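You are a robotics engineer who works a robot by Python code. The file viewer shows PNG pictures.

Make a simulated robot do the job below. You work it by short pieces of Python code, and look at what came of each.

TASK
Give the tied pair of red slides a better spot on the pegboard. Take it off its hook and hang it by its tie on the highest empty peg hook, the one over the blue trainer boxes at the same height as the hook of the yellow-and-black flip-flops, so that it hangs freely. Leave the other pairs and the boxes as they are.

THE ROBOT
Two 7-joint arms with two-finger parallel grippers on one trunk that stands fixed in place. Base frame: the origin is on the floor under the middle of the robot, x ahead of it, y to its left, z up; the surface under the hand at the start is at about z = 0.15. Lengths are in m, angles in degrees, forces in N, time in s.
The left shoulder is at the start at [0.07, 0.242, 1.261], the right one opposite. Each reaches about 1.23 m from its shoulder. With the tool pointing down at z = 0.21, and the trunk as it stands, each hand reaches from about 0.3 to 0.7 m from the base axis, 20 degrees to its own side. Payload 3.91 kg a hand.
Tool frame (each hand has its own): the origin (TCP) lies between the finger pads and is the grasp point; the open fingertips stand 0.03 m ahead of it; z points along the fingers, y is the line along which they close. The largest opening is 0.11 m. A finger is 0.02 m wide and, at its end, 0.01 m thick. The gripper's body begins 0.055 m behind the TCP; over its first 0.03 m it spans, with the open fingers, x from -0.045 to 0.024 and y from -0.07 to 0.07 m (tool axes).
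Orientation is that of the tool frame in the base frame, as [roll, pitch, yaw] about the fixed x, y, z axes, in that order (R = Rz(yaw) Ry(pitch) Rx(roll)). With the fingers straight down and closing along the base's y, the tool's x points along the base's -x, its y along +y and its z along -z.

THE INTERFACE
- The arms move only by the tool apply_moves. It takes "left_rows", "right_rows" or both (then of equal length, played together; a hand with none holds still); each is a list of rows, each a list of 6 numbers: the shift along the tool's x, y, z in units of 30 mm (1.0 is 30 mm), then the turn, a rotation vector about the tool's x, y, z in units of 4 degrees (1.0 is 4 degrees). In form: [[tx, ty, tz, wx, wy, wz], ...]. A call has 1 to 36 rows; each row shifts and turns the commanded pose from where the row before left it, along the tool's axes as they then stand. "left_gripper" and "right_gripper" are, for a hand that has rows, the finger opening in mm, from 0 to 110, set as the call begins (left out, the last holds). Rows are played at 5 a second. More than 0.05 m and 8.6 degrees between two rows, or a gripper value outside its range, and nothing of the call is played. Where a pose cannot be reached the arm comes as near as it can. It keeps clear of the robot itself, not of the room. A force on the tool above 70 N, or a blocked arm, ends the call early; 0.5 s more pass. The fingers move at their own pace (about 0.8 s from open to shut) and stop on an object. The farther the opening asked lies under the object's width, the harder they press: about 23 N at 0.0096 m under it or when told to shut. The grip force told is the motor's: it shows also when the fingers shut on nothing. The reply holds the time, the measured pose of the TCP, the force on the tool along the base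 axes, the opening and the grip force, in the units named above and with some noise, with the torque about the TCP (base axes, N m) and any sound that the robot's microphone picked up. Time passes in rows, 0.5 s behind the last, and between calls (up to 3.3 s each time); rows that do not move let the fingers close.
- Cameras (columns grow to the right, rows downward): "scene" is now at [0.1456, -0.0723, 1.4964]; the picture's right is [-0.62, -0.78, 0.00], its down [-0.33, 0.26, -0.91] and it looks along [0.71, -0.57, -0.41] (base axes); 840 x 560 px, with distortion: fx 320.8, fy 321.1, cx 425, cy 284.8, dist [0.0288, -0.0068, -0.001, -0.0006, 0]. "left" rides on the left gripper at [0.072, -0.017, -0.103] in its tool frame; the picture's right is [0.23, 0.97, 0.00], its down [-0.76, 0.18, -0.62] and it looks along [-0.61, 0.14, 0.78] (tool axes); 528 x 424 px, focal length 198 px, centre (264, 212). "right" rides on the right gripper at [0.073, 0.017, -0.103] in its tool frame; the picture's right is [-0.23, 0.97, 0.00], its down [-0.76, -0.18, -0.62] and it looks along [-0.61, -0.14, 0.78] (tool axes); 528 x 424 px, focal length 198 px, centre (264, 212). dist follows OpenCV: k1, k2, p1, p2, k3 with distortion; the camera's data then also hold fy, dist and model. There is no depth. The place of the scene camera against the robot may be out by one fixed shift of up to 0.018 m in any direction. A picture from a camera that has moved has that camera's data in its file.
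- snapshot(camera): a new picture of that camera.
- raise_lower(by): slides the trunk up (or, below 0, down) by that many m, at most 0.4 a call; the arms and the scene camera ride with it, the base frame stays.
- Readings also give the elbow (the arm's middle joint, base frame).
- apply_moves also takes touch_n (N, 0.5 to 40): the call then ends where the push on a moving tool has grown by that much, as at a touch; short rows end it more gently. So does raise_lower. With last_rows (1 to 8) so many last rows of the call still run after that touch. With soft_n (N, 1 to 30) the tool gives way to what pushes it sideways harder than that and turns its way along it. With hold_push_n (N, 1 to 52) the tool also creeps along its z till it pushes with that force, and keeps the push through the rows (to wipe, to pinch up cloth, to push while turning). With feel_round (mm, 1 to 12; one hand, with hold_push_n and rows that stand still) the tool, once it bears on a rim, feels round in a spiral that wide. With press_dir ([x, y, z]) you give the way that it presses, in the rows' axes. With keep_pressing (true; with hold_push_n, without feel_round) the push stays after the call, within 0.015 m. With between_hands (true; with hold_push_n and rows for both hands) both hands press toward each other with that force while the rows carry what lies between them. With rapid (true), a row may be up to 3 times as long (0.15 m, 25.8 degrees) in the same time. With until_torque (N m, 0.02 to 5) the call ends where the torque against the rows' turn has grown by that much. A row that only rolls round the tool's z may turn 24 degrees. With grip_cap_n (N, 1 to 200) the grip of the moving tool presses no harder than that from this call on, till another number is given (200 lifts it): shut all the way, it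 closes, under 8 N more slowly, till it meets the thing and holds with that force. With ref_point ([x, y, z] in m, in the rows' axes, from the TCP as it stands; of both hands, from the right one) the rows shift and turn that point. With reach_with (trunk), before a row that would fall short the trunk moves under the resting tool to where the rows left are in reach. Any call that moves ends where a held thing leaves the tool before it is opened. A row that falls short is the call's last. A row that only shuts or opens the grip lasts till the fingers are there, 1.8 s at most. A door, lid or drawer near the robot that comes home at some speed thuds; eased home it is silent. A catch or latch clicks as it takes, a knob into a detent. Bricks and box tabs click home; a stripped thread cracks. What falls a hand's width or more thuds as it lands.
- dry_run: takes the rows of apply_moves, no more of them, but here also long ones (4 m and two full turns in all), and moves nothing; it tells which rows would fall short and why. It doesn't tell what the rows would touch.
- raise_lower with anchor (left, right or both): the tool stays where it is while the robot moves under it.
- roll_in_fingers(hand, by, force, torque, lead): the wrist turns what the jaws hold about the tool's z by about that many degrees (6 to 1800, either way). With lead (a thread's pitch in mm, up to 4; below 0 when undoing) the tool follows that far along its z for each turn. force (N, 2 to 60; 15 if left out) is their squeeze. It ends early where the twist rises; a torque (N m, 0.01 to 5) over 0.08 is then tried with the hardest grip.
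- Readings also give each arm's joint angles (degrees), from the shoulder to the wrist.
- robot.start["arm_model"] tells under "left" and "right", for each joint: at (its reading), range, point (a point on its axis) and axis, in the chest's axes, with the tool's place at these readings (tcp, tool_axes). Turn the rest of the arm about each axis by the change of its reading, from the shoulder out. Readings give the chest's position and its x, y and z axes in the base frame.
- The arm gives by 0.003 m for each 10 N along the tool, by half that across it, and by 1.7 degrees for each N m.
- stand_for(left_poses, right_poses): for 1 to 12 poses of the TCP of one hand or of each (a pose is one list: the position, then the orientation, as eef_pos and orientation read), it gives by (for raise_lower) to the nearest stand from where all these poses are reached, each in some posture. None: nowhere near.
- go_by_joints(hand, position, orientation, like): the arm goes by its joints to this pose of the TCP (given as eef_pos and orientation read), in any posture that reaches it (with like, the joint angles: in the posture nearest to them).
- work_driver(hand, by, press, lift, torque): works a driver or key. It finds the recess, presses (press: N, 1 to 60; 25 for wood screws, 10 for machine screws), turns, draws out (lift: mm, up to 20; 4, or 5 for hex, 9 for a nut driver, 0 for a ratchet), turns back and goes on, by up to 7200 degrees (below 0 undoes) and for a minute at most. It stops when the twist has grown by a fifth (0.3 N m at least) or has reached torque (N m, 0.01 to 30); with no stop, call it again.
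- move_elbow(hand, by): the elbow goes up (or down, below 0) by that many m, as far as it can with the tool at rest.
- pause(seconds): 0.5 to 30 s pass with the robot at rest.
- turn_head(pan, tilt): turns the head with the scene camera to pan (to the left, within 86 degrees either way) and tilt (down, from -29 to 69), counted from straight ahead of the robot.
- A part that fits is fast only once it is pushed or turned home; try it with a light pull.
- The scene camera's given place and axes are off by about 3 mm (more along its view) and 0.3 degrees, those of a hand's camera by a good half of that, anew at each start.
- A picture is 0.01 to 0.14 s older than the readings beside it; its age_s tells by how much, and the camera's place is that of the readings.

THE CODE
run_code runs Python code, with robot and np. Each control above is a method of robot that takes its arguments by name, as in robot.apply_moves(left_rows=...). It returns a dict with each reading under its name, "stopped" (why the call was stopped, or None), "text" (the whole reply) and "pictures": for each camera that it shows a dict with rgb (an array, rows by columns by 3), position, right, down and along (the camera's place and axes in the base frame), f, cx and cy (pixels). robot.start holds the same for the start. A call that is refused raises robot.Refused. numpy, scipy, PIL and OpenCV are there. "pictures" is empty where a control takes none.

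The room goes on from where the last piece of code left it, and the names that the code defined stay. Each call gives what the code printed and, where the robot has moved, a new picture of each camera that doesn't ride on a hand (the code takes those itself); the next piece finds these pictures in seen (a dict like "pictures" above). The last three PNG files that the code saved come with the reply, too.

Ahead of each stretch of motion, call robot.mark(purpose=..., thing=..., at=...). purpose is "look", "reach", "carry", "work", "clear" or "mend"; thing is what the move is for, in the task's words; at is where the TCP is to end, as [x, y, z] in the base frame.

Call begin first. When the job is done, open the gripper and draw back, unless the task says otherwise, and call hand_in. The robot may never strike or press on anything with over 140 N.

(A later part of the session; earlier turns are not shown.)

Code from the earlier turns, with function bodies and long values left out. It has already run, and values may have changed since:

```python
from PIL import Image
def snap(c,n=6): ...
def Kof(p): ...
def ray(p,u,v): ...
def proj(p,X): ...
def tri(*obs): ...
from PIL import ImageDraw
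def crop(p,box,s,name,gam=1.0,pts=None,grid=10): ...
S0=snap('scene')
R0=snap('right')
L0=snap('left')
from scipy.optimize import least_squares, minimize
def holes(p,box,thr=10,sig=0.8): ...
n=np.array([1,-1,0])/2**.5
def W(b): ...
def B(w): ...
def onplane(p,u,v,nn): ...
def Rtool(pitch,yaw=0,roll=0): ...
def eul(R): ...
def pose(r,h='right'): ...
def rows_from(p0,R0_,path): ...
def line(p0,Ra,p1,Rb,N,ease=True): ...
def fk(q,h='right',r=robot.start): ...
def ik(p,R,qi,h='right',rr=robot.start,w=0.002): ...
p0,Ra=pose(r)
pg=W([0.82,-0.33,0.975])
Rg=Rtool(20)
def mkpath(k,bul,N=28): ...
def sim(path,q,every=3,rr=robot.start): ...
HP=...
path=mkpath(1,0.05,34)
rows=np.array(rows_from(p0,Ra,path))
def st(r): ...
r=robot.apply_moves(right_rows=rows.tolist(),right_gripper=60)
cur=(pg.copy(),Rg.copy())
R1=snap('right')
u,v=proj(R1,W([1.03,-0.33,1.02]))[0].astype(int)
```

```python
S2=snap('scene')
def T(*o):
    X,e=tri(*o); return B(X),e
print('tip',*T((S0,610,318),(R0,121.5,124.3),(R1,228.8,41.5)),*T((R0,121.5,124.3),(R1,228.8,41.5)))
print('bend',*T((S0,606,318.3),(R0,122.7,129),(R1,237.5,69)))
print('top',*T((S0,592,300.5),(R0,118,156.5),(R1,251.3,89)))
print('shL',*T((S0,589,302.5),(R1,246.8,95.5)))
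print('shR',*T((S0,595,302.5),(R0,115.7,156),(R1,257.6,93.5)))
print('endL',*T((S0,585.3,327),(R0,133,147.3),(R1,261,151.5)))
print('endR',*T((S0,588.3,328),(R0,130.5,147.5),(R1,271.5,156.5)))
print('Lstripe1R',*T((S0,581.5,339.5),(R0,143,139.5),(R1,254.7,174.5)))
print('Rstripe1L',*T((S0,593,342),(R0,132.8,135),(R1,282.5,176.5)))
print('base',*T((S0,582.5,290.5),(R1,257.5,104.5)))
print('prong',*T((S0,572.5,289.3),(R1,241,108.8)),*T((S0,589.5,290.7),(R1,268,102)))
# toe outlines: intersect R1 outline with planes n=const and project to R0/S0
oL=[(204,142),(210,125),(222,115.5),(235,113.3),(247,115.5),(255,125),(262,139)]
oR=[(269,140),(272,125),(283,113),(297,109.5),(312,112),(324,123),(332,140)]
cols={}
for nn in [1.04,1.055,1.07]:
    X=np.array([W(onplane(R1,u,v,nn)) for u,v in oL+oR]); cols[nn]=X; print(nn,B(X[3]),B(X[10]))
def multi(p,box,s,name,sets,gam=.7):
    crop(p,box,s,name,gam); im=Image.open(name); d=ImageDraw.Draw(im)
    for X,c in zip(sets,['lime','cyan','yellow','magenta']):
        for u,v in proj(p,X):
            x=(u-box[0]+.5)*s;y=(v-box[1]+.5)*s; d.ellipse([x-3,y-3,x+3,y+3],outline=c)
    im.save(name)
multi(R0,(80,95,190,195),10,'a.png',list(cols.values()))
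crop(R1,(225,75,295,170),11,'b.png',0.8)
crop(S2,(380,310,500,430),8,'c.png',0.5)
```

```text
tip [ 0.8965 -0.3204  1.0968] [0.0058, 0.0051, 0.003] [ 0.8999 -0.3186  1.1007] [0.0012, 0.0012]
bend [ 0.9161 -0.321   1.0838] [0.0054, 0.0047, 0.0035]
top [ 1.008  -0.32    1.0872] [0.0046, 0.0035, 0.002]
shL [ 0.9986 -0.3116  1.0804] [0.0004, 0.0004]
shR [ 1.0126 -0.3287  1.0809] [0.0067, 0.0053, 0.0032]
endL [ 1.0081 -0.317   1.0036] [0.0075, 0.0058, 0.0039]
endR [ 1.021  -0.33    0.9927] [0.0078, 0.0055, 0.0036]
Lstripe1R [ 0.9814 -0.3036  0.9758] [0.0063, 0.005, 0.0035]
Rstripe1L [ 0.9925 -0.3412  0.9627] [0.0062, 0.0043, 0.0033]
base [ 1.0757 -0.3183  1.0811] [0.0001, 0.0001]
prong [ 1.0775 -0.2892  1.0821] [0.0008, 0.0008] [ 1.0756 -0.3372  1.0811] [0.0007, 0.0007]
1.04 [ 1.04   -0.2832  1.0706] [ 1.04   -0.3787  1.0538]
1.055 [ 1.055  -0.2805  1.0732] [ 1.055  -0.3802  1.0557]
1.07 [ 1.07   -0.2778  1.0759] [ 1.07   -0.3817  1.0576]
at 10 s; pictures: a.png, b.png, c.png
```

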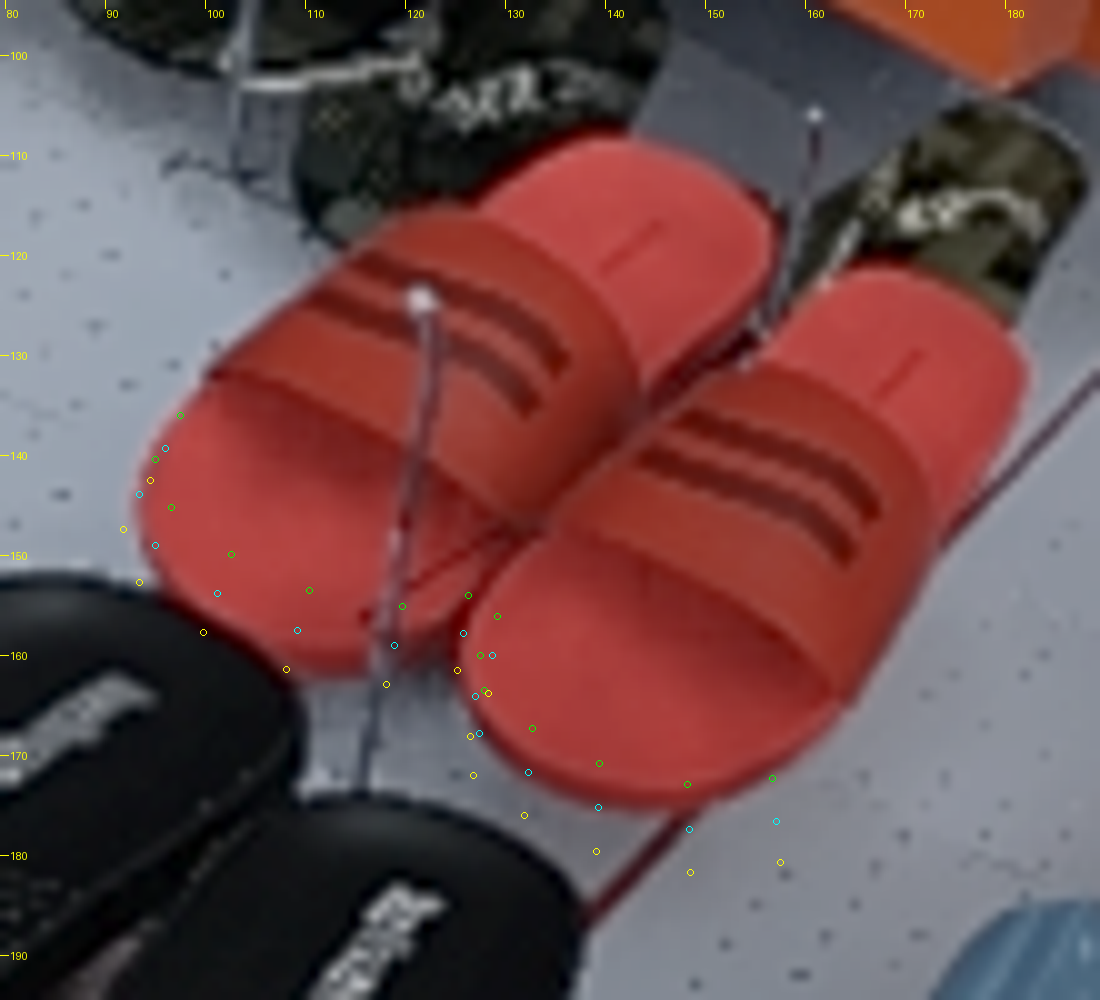

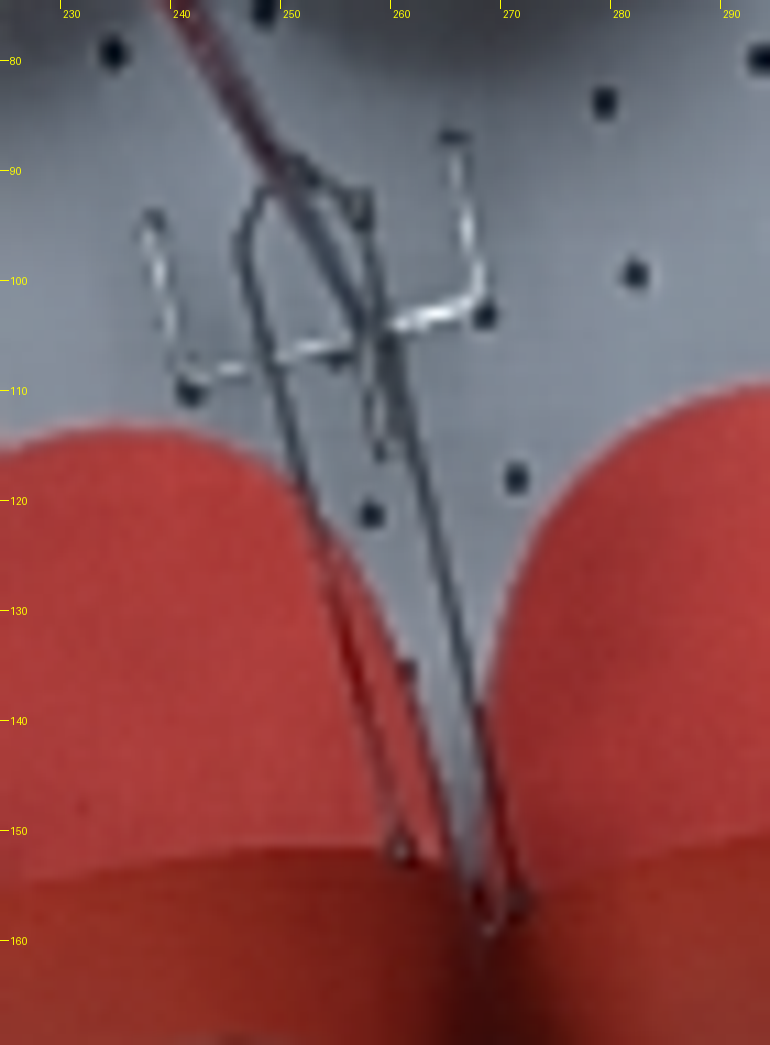

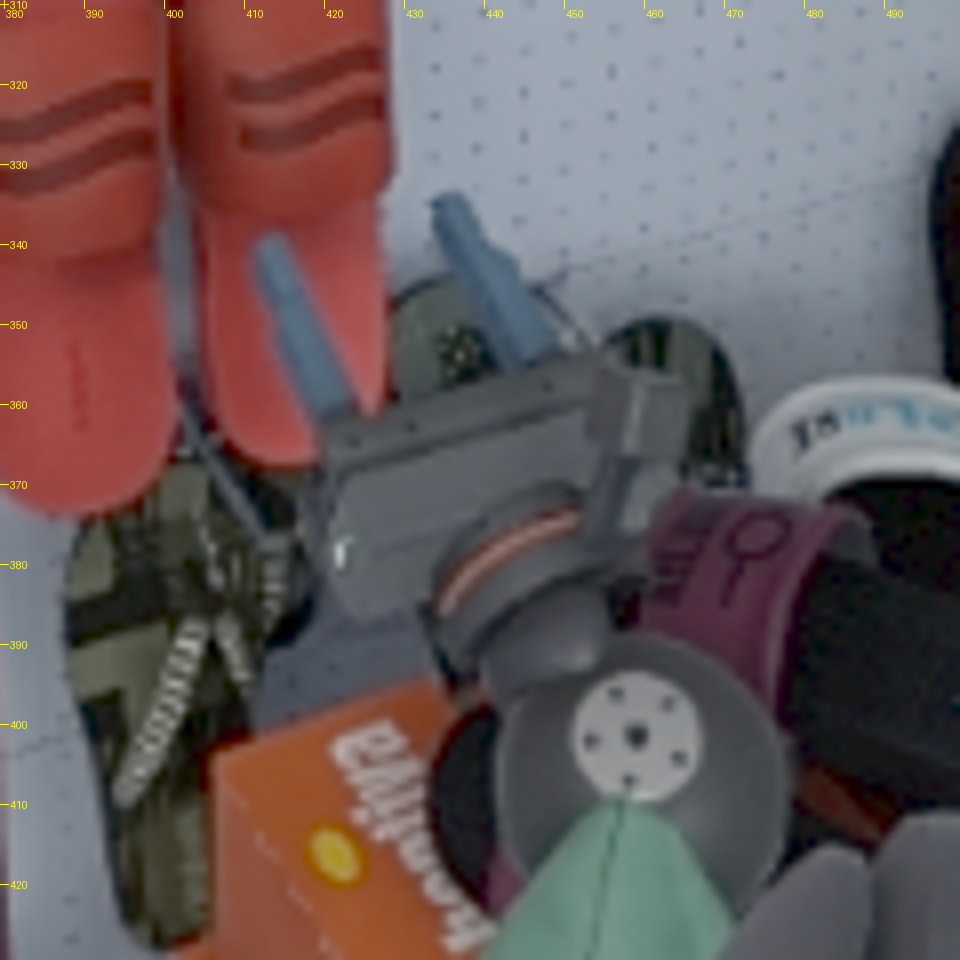

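```python
obs={'tip':((610,318),(121.5,124.3),(228.8,41.5)),'top':((592,300.5),(118,156.5),(251.3,89)),'shR':((595,302.5),(115.7,156),(257.6,93.5)),
'endL':((585.3,327),(133,147.3),(261,151.5)),'endR':((588.3,328),(130.5,147.5),(271.5,156.5)),'Ls':((581.5,339.5),(143,139.5),(254.7,174.5)),'Rs':((593,342),(132.8,135),(282.5,176.5))}
for k,(a,b,c) in obs.items(): print(k,*T((R0,*b),(R1,*c)))
p1,R1t=pose(r); pl,Rl=pose(robot.start,'left'); pr,Rr=pose(robot.start)
def tips(p,R,w): return np.array([p+R@np.array([x,s*(w/2+y),0.03]) for s in (-1,1) for x in (-.01,.01) for y in (0,.01)])
print(proj(S2,tips(p1,R1t,.06)).round(1)); print(proj(R1,tips(p1,R1t,.06)).round(1))
def sh(p,d): q=dict(p); q['position']=p['position']+d; return q
def f(d):
    out=[]
    for k,(a,b,c) in obs.items():
        X,_=tri((sh(S0,d),*a),(R0,*b),(R1,*c),(R1,*c))
        out+=list(proj(sh(S0,d),X)[0]-a)+list(proj(R0,X)[0]-b)+list(proj(R1,X)[0]-c)
    return np.r_[out,d*50]
s=least_squares(f,np.zeros(3),diff_step=None); print(s.x,B(s.x),np.abs(s.fun).max())
multi(S0,(490,70,610,140),8,'a.png',[tips(pr,Rr,.11)])
multi(S0,(0,110,200,180),5,'b.png',[tips(pl,Rl,.11)])
multi(S2,(395,320,470,380),12,'c.png',[tips(p1,R1t,.06),[R1['position']]],0.5)
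```

```text
tip [ 0.8999 -0.3186  1.1007] [0.0012, 0.0012]
top [ 1.0103 -0.3193  1.0898] [0.0006, 0.0006]
shR [ 1.0164 -0.327   1.0841] [0.0014, 0.0014]
endL [ 1.0122 -0.3154  1.0067] [0.0022, 0.0022]
endR [ 1.0256 -0.3279  0.995 ] [0.0012, 0.0012]
Ls [ 0.9848 -0.3021  0.978 ] [0.0023, 0.0023]
Rs [ 0.9957 -0.3399  0.9649] [0.0015, 0.0015]
[[411.3 340.9]
 [408.  341.7]
 [412.2 336.5]
 [408.9 337.3]
 [430.3 336.1]
 [433.4 335.3]
 [431.5 331.7]
 [434.6 331. ]]
[[230.7 198.8]
 [219.2 201.1]
 [222.  177.6]
 [209.6 180.2]
 [304.4 184.4]
 [317.5 181.8]
 [301.5 160.6]
 [315.7 157.6]]
[ 0.0079 -0.0001  0.0077] [0.0056 0.0055 0.0077] 1.1439245988111963
at 10 s; pictures: a.png, b.png, c.png
```

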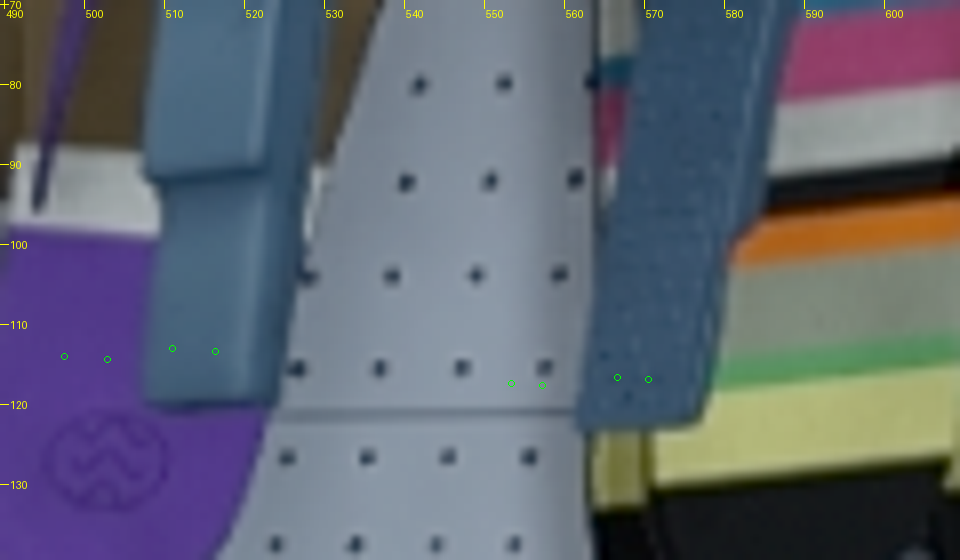

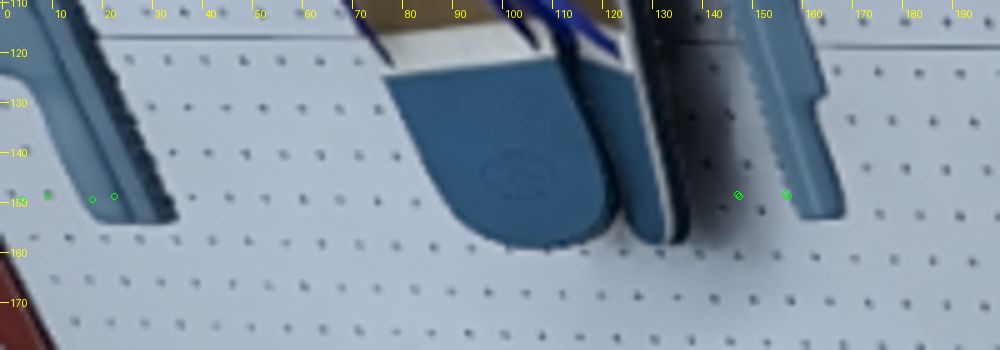

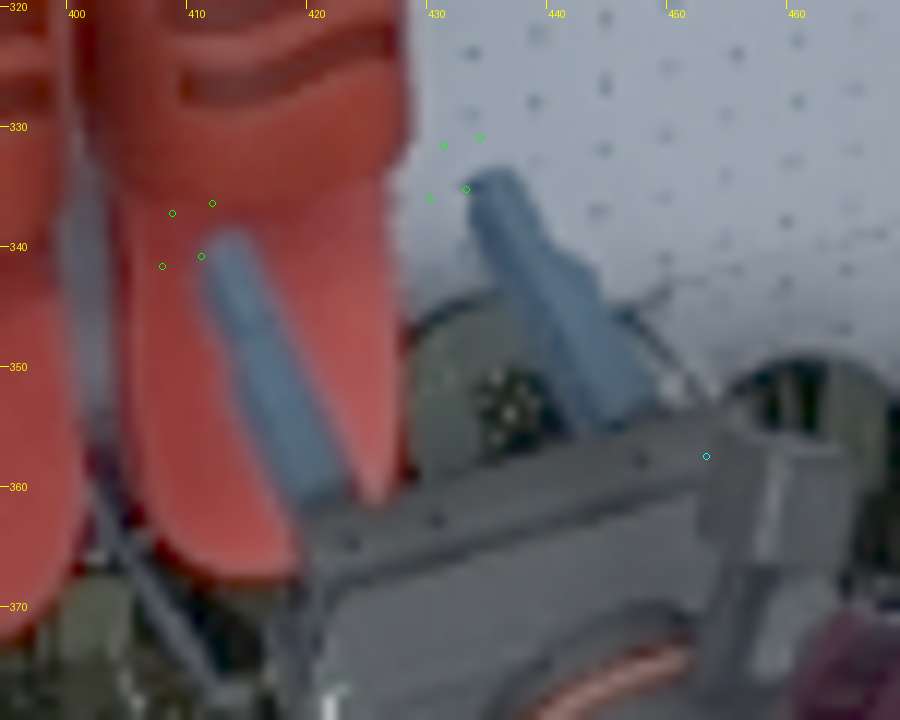

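```python
def fc(p,R,w): t=tips(p,R,w); return t[:4].mean(0),t[4:].mean(0)
cs=[(S0,fc(pr,Rr,.11)[1],(516,120)),(S0,fc(pr,Rr,.11)[0],(570,122.7)),(S0,fc(pl,Rl,.11)[0],(164,153)),(S0,fc(pl,Rl,.11)[1],(26,154)),(S2,fc(p1,R1t,.06)[0],(413.5,341)),(S2,fc(p1,R1t,.06)[1],(435.7,335.8))]
def g(d): return np.r_[f(d),np.concatenate([proj(sh(p,d),X)[0]-uv for p,X,uv in cs])]
s=least_squares(g,np.zeros(3)); dS=s.x; print(dS,B(dS),s.fun[-12:])
S0c=sh(S0,dS);S2c=sh(S2,dS)
for k,(a,b,c) in obs.items(): print(k,*T((S0c,*a),(R0,*b),(R1,*c),(R1,*c)))
print('bend',*T((S0c,606,318.3),(R0,122.7,129),(R1,237.5,69)))
print('shL',*T((S0c,589,302.5),(R1,246.8,95.5)))
print('base',*T((S0c,582.5,290.5),(R1,257.5,104.5)))
print('target tip',*T((S0c,328.8,200),(L0,4.2,194.8)), onplane(S0c,353.8,192.6,1.095))
H=np.vstack([holes(R1,b,8) for b in [(300,20,480,100),(345,100,480,200),(120,60,200,190)]]); D=np.array([ray(R1,*h)[1] for h in H]); o=R1['position']; best=[]
for yaw in np.arange(-50,-40,0.1):
    n_=np.array([np.cos(np.radians(yaw)),np.sin(np.radians(yaw)),0]); l_=np.array([-n_[1],n_[0],0]); X=D/(D@n_)[:,None]
    for dist in np.arange(0.35,0.5,0.001):
        best.append((abs(np.exp(2j*np.pi*(X@l_)*dist/0.0254).mean())+abs(np.exp(2j*np.pi*X[:,2]*dist/0.0254).mean()),yaw,dist,dist+o@n_))
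best.sort(reverse=True);print(best[0])
print('maroon heel logo',*T((S0c,577,262),(R0,117,190),(R1,199,15)))
for uv in [(215,155),(250,151.5),(300,150),(325,146.5)]: print(uv,[onplane(R1,*uv,nn) for nn in (0.99,1.01)])
oS=[(205,160),(220,155),(235,152.5),(250,151.5),(280,154),(295,150),(310,148),(325,146.5)]
multi(R0,(80,95,190,195),10,'a.png',[np.array([W(onplane(R1,u,v,nn)) for u,v in oS]) for nn in (0.99,1.005,1.02)])
```

```text
[0.0069 0.0081 0.0071] [-0.0009  0.0106  0.0071] [-0.7824  0.4704 -1.3496  0.1458 -2.0271  1.5066  0.1954  2.1026 -0.0283
 -0.8147 -0.1742 -1.1889]
tip [ 0.8991 -0.3176  1.0991] [0.0036, 0.003, 0.0007, 0.0007]
top [ 1.0113 -0.3178  1.089 ] [0.0048, 0.0025, 0.0012, 0.0012]
shR [ 1.0156 -0.326   1.0827] [0.0037, 0.0031, 0.0007, 0.0007]
endL [ 1.0112 -0.3141  1.0049] [0.0047, 0.0044, 0.0011, 0.0011]
endR [ 1.0243 -0.3273  0.9938] [0.0036, 0.0028, 0.0009, 0.0009]
Ls [ 0.9848 -0.3007  0.9765] [0.0036, 0.0041, 0.0009, 0.0009]
Rs [ 0.9958 -0.3387  0.9635] [0.0037, 0.0031, 0.0008, 0.0008]
bend [ 0.9192 -0.3184  1.0854] [0.0026, 0.0033, 0.0012]
shL [ 1.0113 -0.3086  1.082 ] [0.0025, 0.0025]
base [ 1.0902 -0.3155  1.0825] [0.0023, 0.0023]
target tip [0.9117 0.3822 1.3674] [0.0002, 0.0002] [1.095  0.3807 1.3575]
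(np.float64(1.0826965128238883), np.float64(-44.99999999999993), np.float64(0.40700000000000003), np.float64(1.1041365755718169))
maroon heel logo [ 1.0344 -0.2638  1.1952] [0.0051, 0.0008, 0.0049]
(215, 155) [array([ 0.99  , -0.249 ,  1.0157]), array([ 1.01  , -0.2425,  1.0161])]
(250, 151.5) [array([ 0.99  , -0.3002,  1.0095]), array([ 1.01  , -0.2972,  1.0094])]
(300, 150) [array([ 0.99  , -0.3694,  0.9963]), array([ 1.01  , -0.3711,  0.9954])]
(325, 146.5) [array([ 0.99  , -0.4033,  0.9936]), array([ 1.01  , -0.4073,  0.9924])]
at 10 s; pictures: a.png
```

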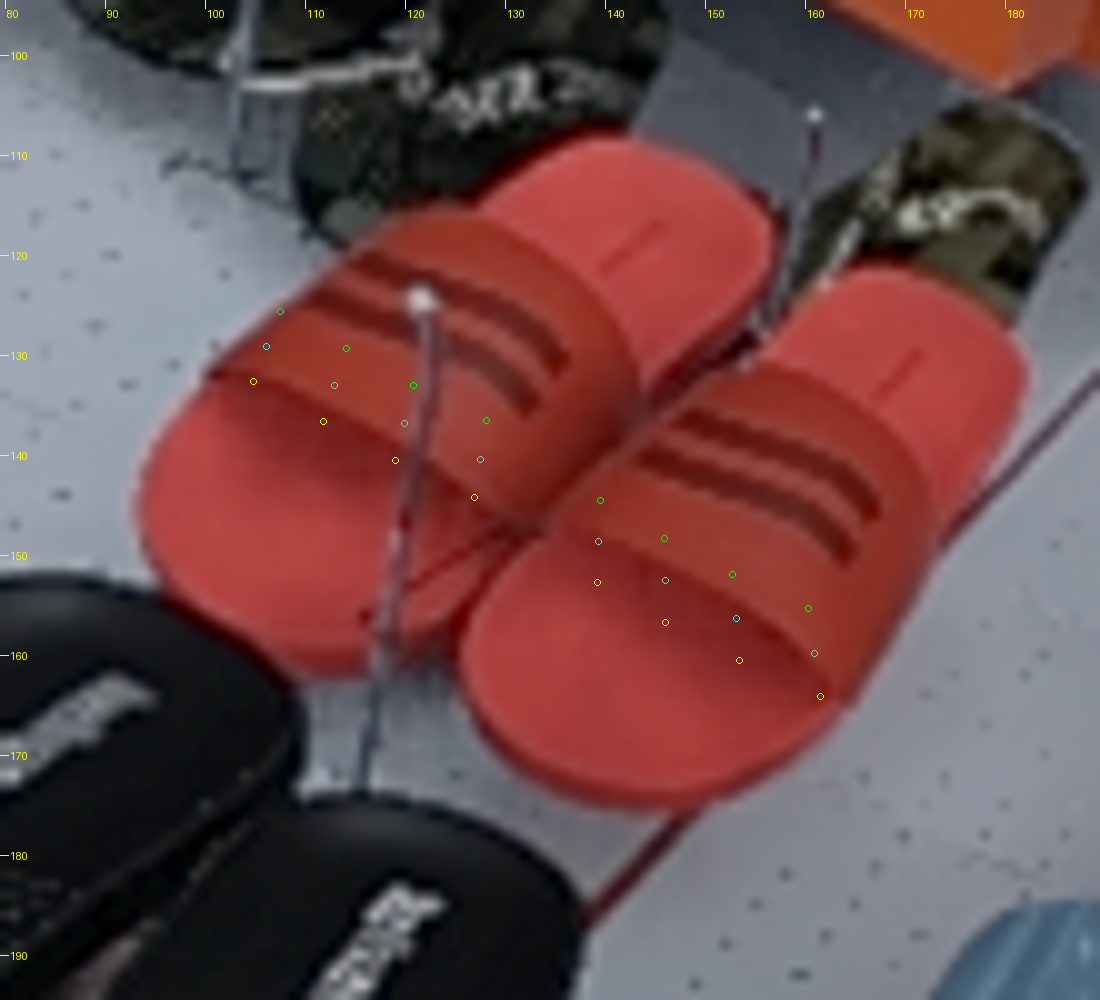

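```python
def go(path,grip=None,dry=False,**kw):
    global cur,r
    rows=rows_from(*cur,path)
    if dry: return robot.dry_run(right_rows=rows)['text']
    if grip is not None: kw['right_gripper']=grip
    r=robot.apply_moves(right_rows=rows,**kw)
    cur=path[-1] if r['stopped'] is None else pose(r)
    st(r); print('cmd',B(cur[0]))
Rg=Rtool(18,14); G=W([1.015,-0.319,1.037]); pG=G-0.015*Rg[:,2]; pre=pG-0.055*Rg[:,2]
cur=pose(r)
path=line(*cur,pre,Rg,8); print(go(path+[(pG,Rg)],dry=True))
robot.mark(purpose='reach',thing='tie of the red slides',at=pG.tolist())
go(path,grip=44)
R2=snap('right');S3=sh(snap('scene'),dS)
crop(R2,(0,0,528,424),2,'a.png',0.8,grid=50)
LP=np.array([W(b) for b in [[1.011,-0.318,1.089],[1.0113,-0.3086,1.082],[1.0156,-0.326,1.0827],[1.0112,-0.3141,1.0049],[1.0243,-0.3273,0.9938]]])
u,v=proj(R2,G)[0].astype(int)
multi(R2,(u-60,max(0,v-90),u+60,v+60),7,'b.png',[LP,[G]])
crop(S3,(360,260,470,380),8,'c.png',0.5)
```

```text
every row is in reach
t 12.1 stop None B [ 0.9501 -0.3374  1.0173] z [0.923 0.231 0.309] y [ 0.241 -0.97   0.005] F [0.5 0.4 0.8] T [-0.01  0.02  0.  ] w 0.0434 0.1 
 q [13.3, 9.6, 76.0, 107.5, 76.4, -47.7, 113.2] elb [ 0.4  -0.12  0.75] chest [0.01, -0.0029, 1.2597]
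right joints allow a turn about the tool's z of: [170.0, -290.0]
cmd [ 0.9504 -0.3351  1.0154]
at 12 s; pictures: scene, a.png, b.png, c.png
```

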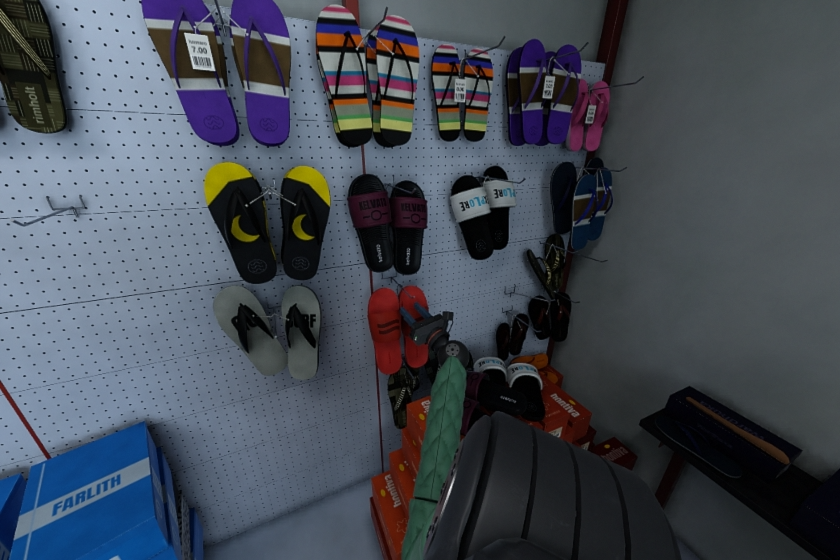

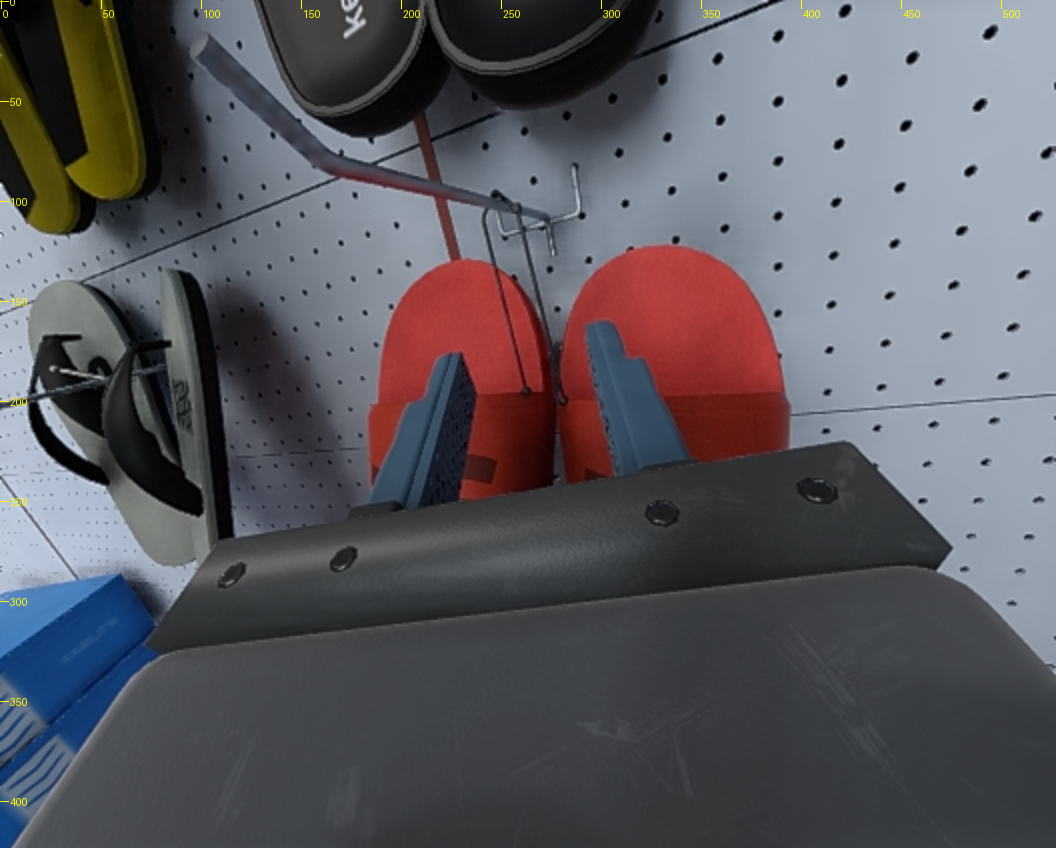

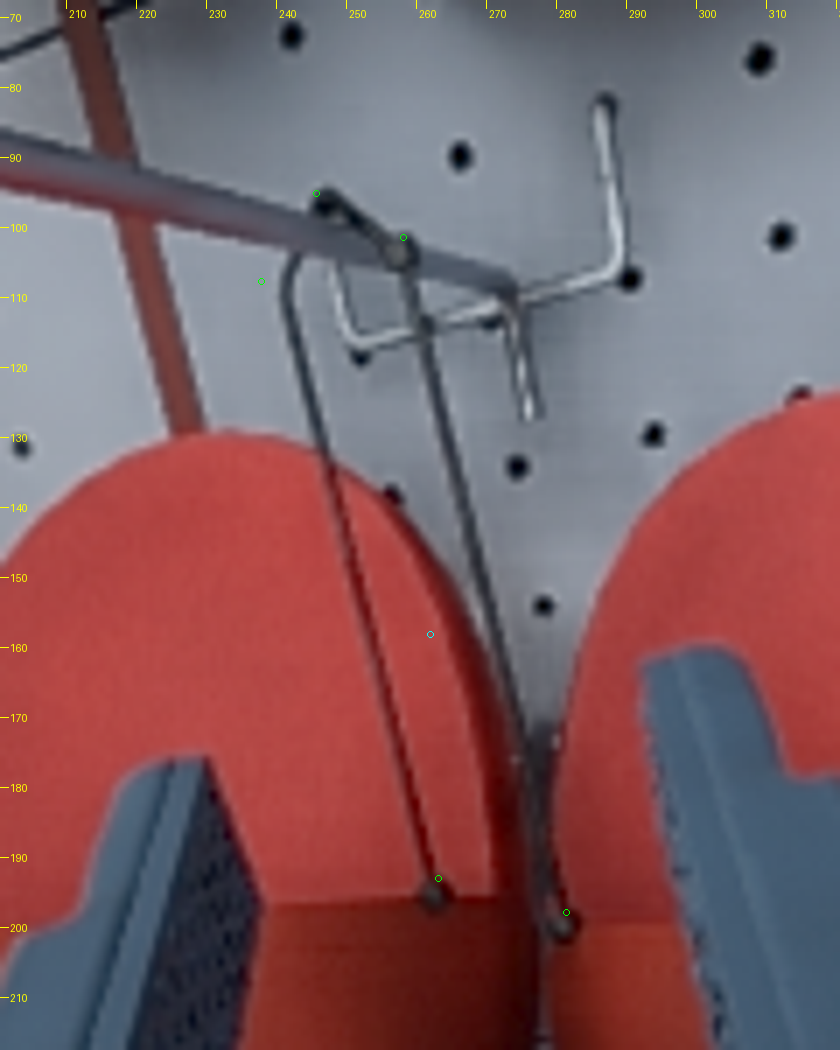

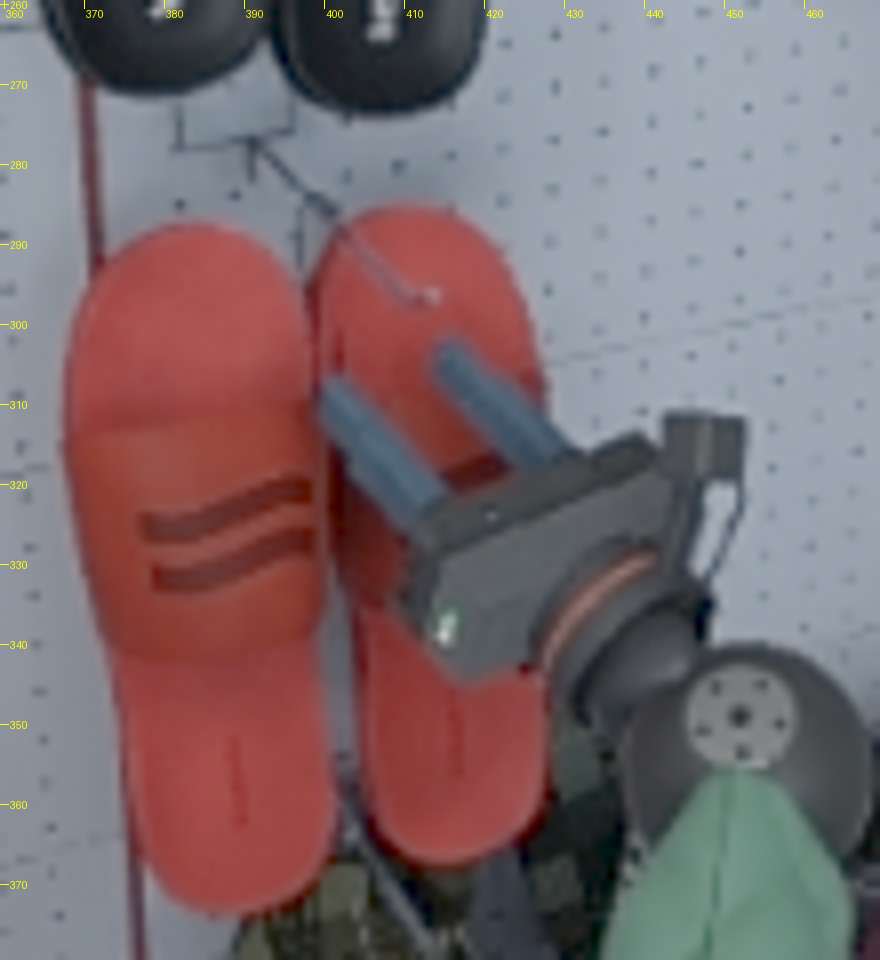

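```python
o2={'tip':(100,23),'top':(247.3,96.5),'shR':(257.3,103.5),'endL':(262.5,195.3),'endR':(281,199.5)}
for k,uv in o2.items():
    a,b,c=obs[k]; print(k,*T((R0,*b),(R1,*c),(R2,*uv),(R2,*uv)),*T((R1,*c),(R2,*uv)))
print('shL',*T((S0c,589,302.5),(R1,246.8,95.5),(R2,241.5,108.5)),*T((R1,246.8,95.5),(R2,241.5,108.5)))
print('bend',*T((R0,122.7,129),(R1,237.5,69),(R2,162,80.5)))
print('base',*T((R1,257.5,104.5),(R2,272.5,108.5)))
```

```text
tip [ 0.8993 -0.3178  1.0989] [0.0029, 0.001, 0.0016, 0.0016] [ 0.8984 -0.3174  1.0984] [0.0011, 0.0011]
top [ 1.0109 -0.3193  1.0885] [0.0011, 0.0013, 0.0008, 0.0008] [ 1.011  -0.3189  1.0887] [0.001, 0.001]
shR [ 1.0161 -0.3259  1.0827] [0.003, 0.0009, 0.0017, 0.0017] [ 1.0106 -0.3263  1.0814] [0.0008, 0.0008]
endL [ 1.0107 -0.3145  1.0048] [0.0044, 0.0014, 0.0022, 0.0022] [ 1.0049 -0.3147  1.0052] [0.001, 0.001]
endR [ 1.0248 -0.3273  0.9935] [0.0027, 0.0012, 0.0016, 0.0016] [ 1.0187 -0.3277  0.9944] [0.0007, 0.0007]
shL [ 1.0134 -0.3095  1.0815] [0.0029, 0.0027, 0.0013] [ 1.0118 -0.3109  1.0822] [0.0015, 0.0015]
bend [ 0.9187 -0.3186  1.0859] [0.003, 0.0013, 0.0019]
base [ 1.0918 -0.3173  1.084 ] [0.0002, 0.0002]
at 12 s; pictures: none, as the robot has not moved
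```

```python
G=W([1.013,-0.320,1.036]); pG=G-0.016*Rg[:,2]
cur=pose(r)
robot.mark(purpose='reach',thing='tie of the red slides',at=pG.tolist())
go(line(*cur,pG,Rg,6),touch_n=4)
R3=snap('right',3)
crop(R3,(150,20,400,260),4,'a.png',0.8,grid=20)
if r['stopped'] is None:
    go([cur]*3,grip=0,grip_cap_n=20)
R4=snap('right');S4=sh(snap('scene'),dS)
crop(R4,(150,20,400,260),4,'b.png',0.8,grid=20)
crop(S4,(360,260,470,380),8,'c.png',0.5)
```

```text
t 14.5 stop None B [ 0.9982 -0.323   1.0292] z [0.922 0.23  0.311] y [ 0.242 -0.97  -0.002] F [ 0.1  0.1 -0.2] T [0.02 0.04 0.02] w 0.0434 0.0 
 q [16.5, 12.3, 73.1, 103.3, 74.1, -45.8, 113.1] elb [ 0.44 -0.12  0.76] chest [0.0104, -0.0028, 1.2597]
right joints allow a turn about the tool's z of: [180.0, -290.0]
cmd [ 0.9982 -0.3237  1.0311]
t 16.1 stop None B [ 0.9975 -0.3231  1.0291] z [0.924 0.232 0.306] y [ 0.244 -0.97  -0.002] F [-1.2 -0.2  1.1] T [-0.08 -0.04  0.03] w 0.0177 18.6 
 q [16.4, 12.3, 73.1, 103.4, 73.6, -45.9, 113.5] elb [ 0.44 -0.12  0.77] chest [0.0103, -0.0026, 1.2597]
right joints allow a turn about the tool's z of: [180.0, -290.0]
cmd [ 0.9982 -0.3237  1.0311]
at 16 s; pictures: scene, a.png, b.png, c.png
```

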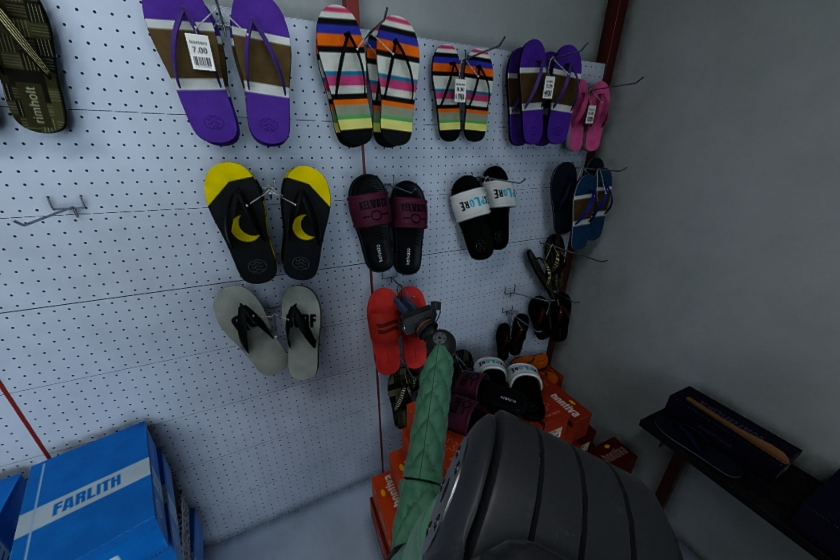

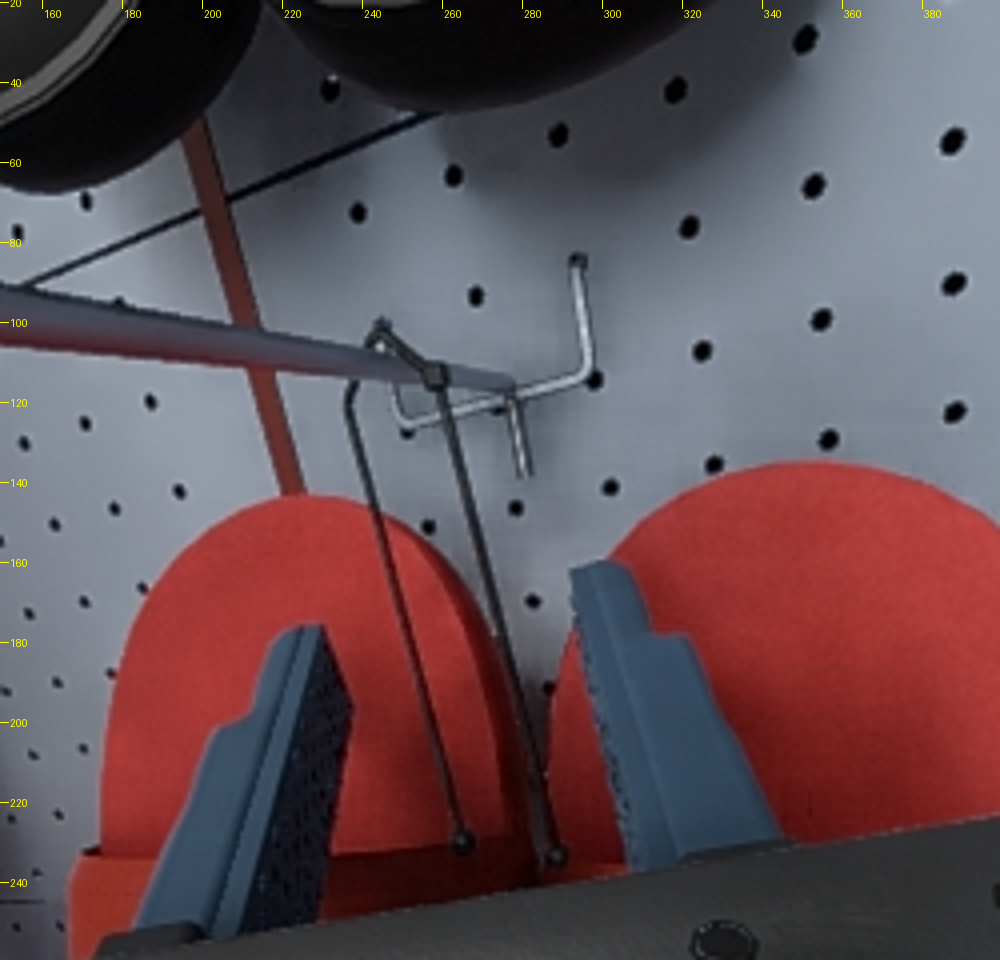

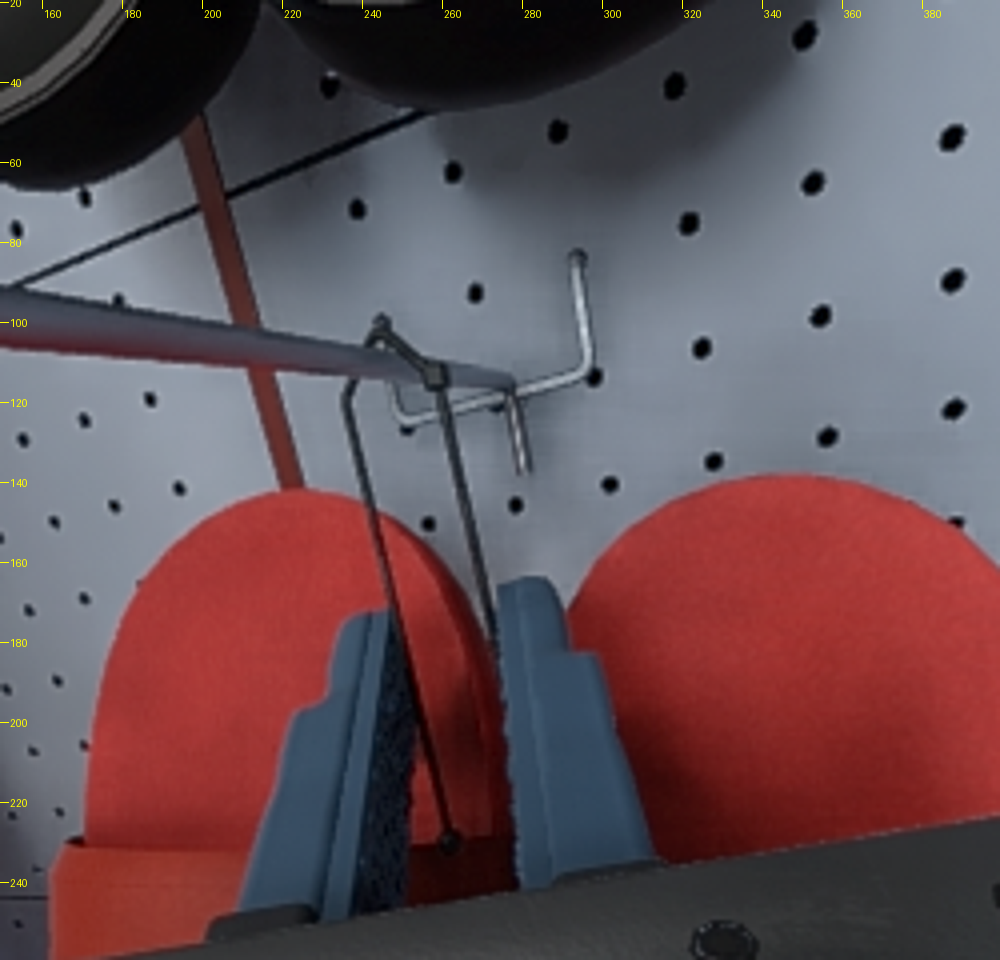

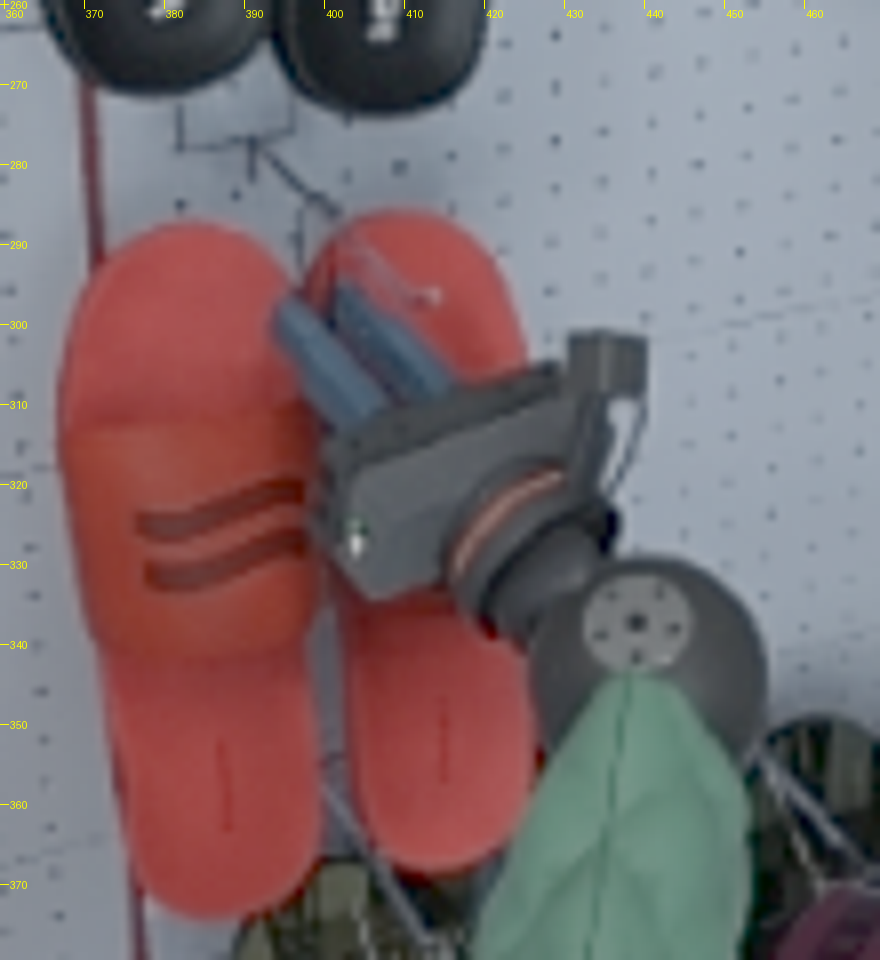

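```python
pg0,Rg0=pose(r); cur=(pg0,Rg0)
robot.mark(purpose='carry',thing='tied pair of red slides',at=(pg0+W([-0.19,0,0.026])).tolist())
go([(pg0+W(d),Rg0) for d in [[0,0,.004],[0,0,.008],[-.003,0,.012],[-.012,0,.013],[-.025,0,.014],[-.04,0,.014],[-.052,0,.015],[-.06,0,.015]]])
R5=snap('right');S5=sh(snap('scene'),dS)
crop(R5,(100,20,400,260),4,'b.png',0.8,grid=20)
crop(S5,(360,260,470,390),8,'c.png',0.5)
```

```text
t 18.1 stop None B [ 0.9364 -0.323   1.0457] z [0.926 0.225 0.302] y [ 0.237 -0.971 -0.004] F [-0.6 -0.1 -3.5] T [-0.03  0.03  0.04] w 0.0177 18.2 
 q [13.5, 9.1, 75.0, 111.6, 71.9, -47.9, 119.1] elb [ 0.4  -0.11  0.75] chest [0.0101, -0.0027, 1.2597]
right joints allow a turn about the tool's z of: [170.0, -360.0]
cmd [ 0.9375 -0.3231  1.0441]
at 18 s; pictures: scene, b.png, c.png
```

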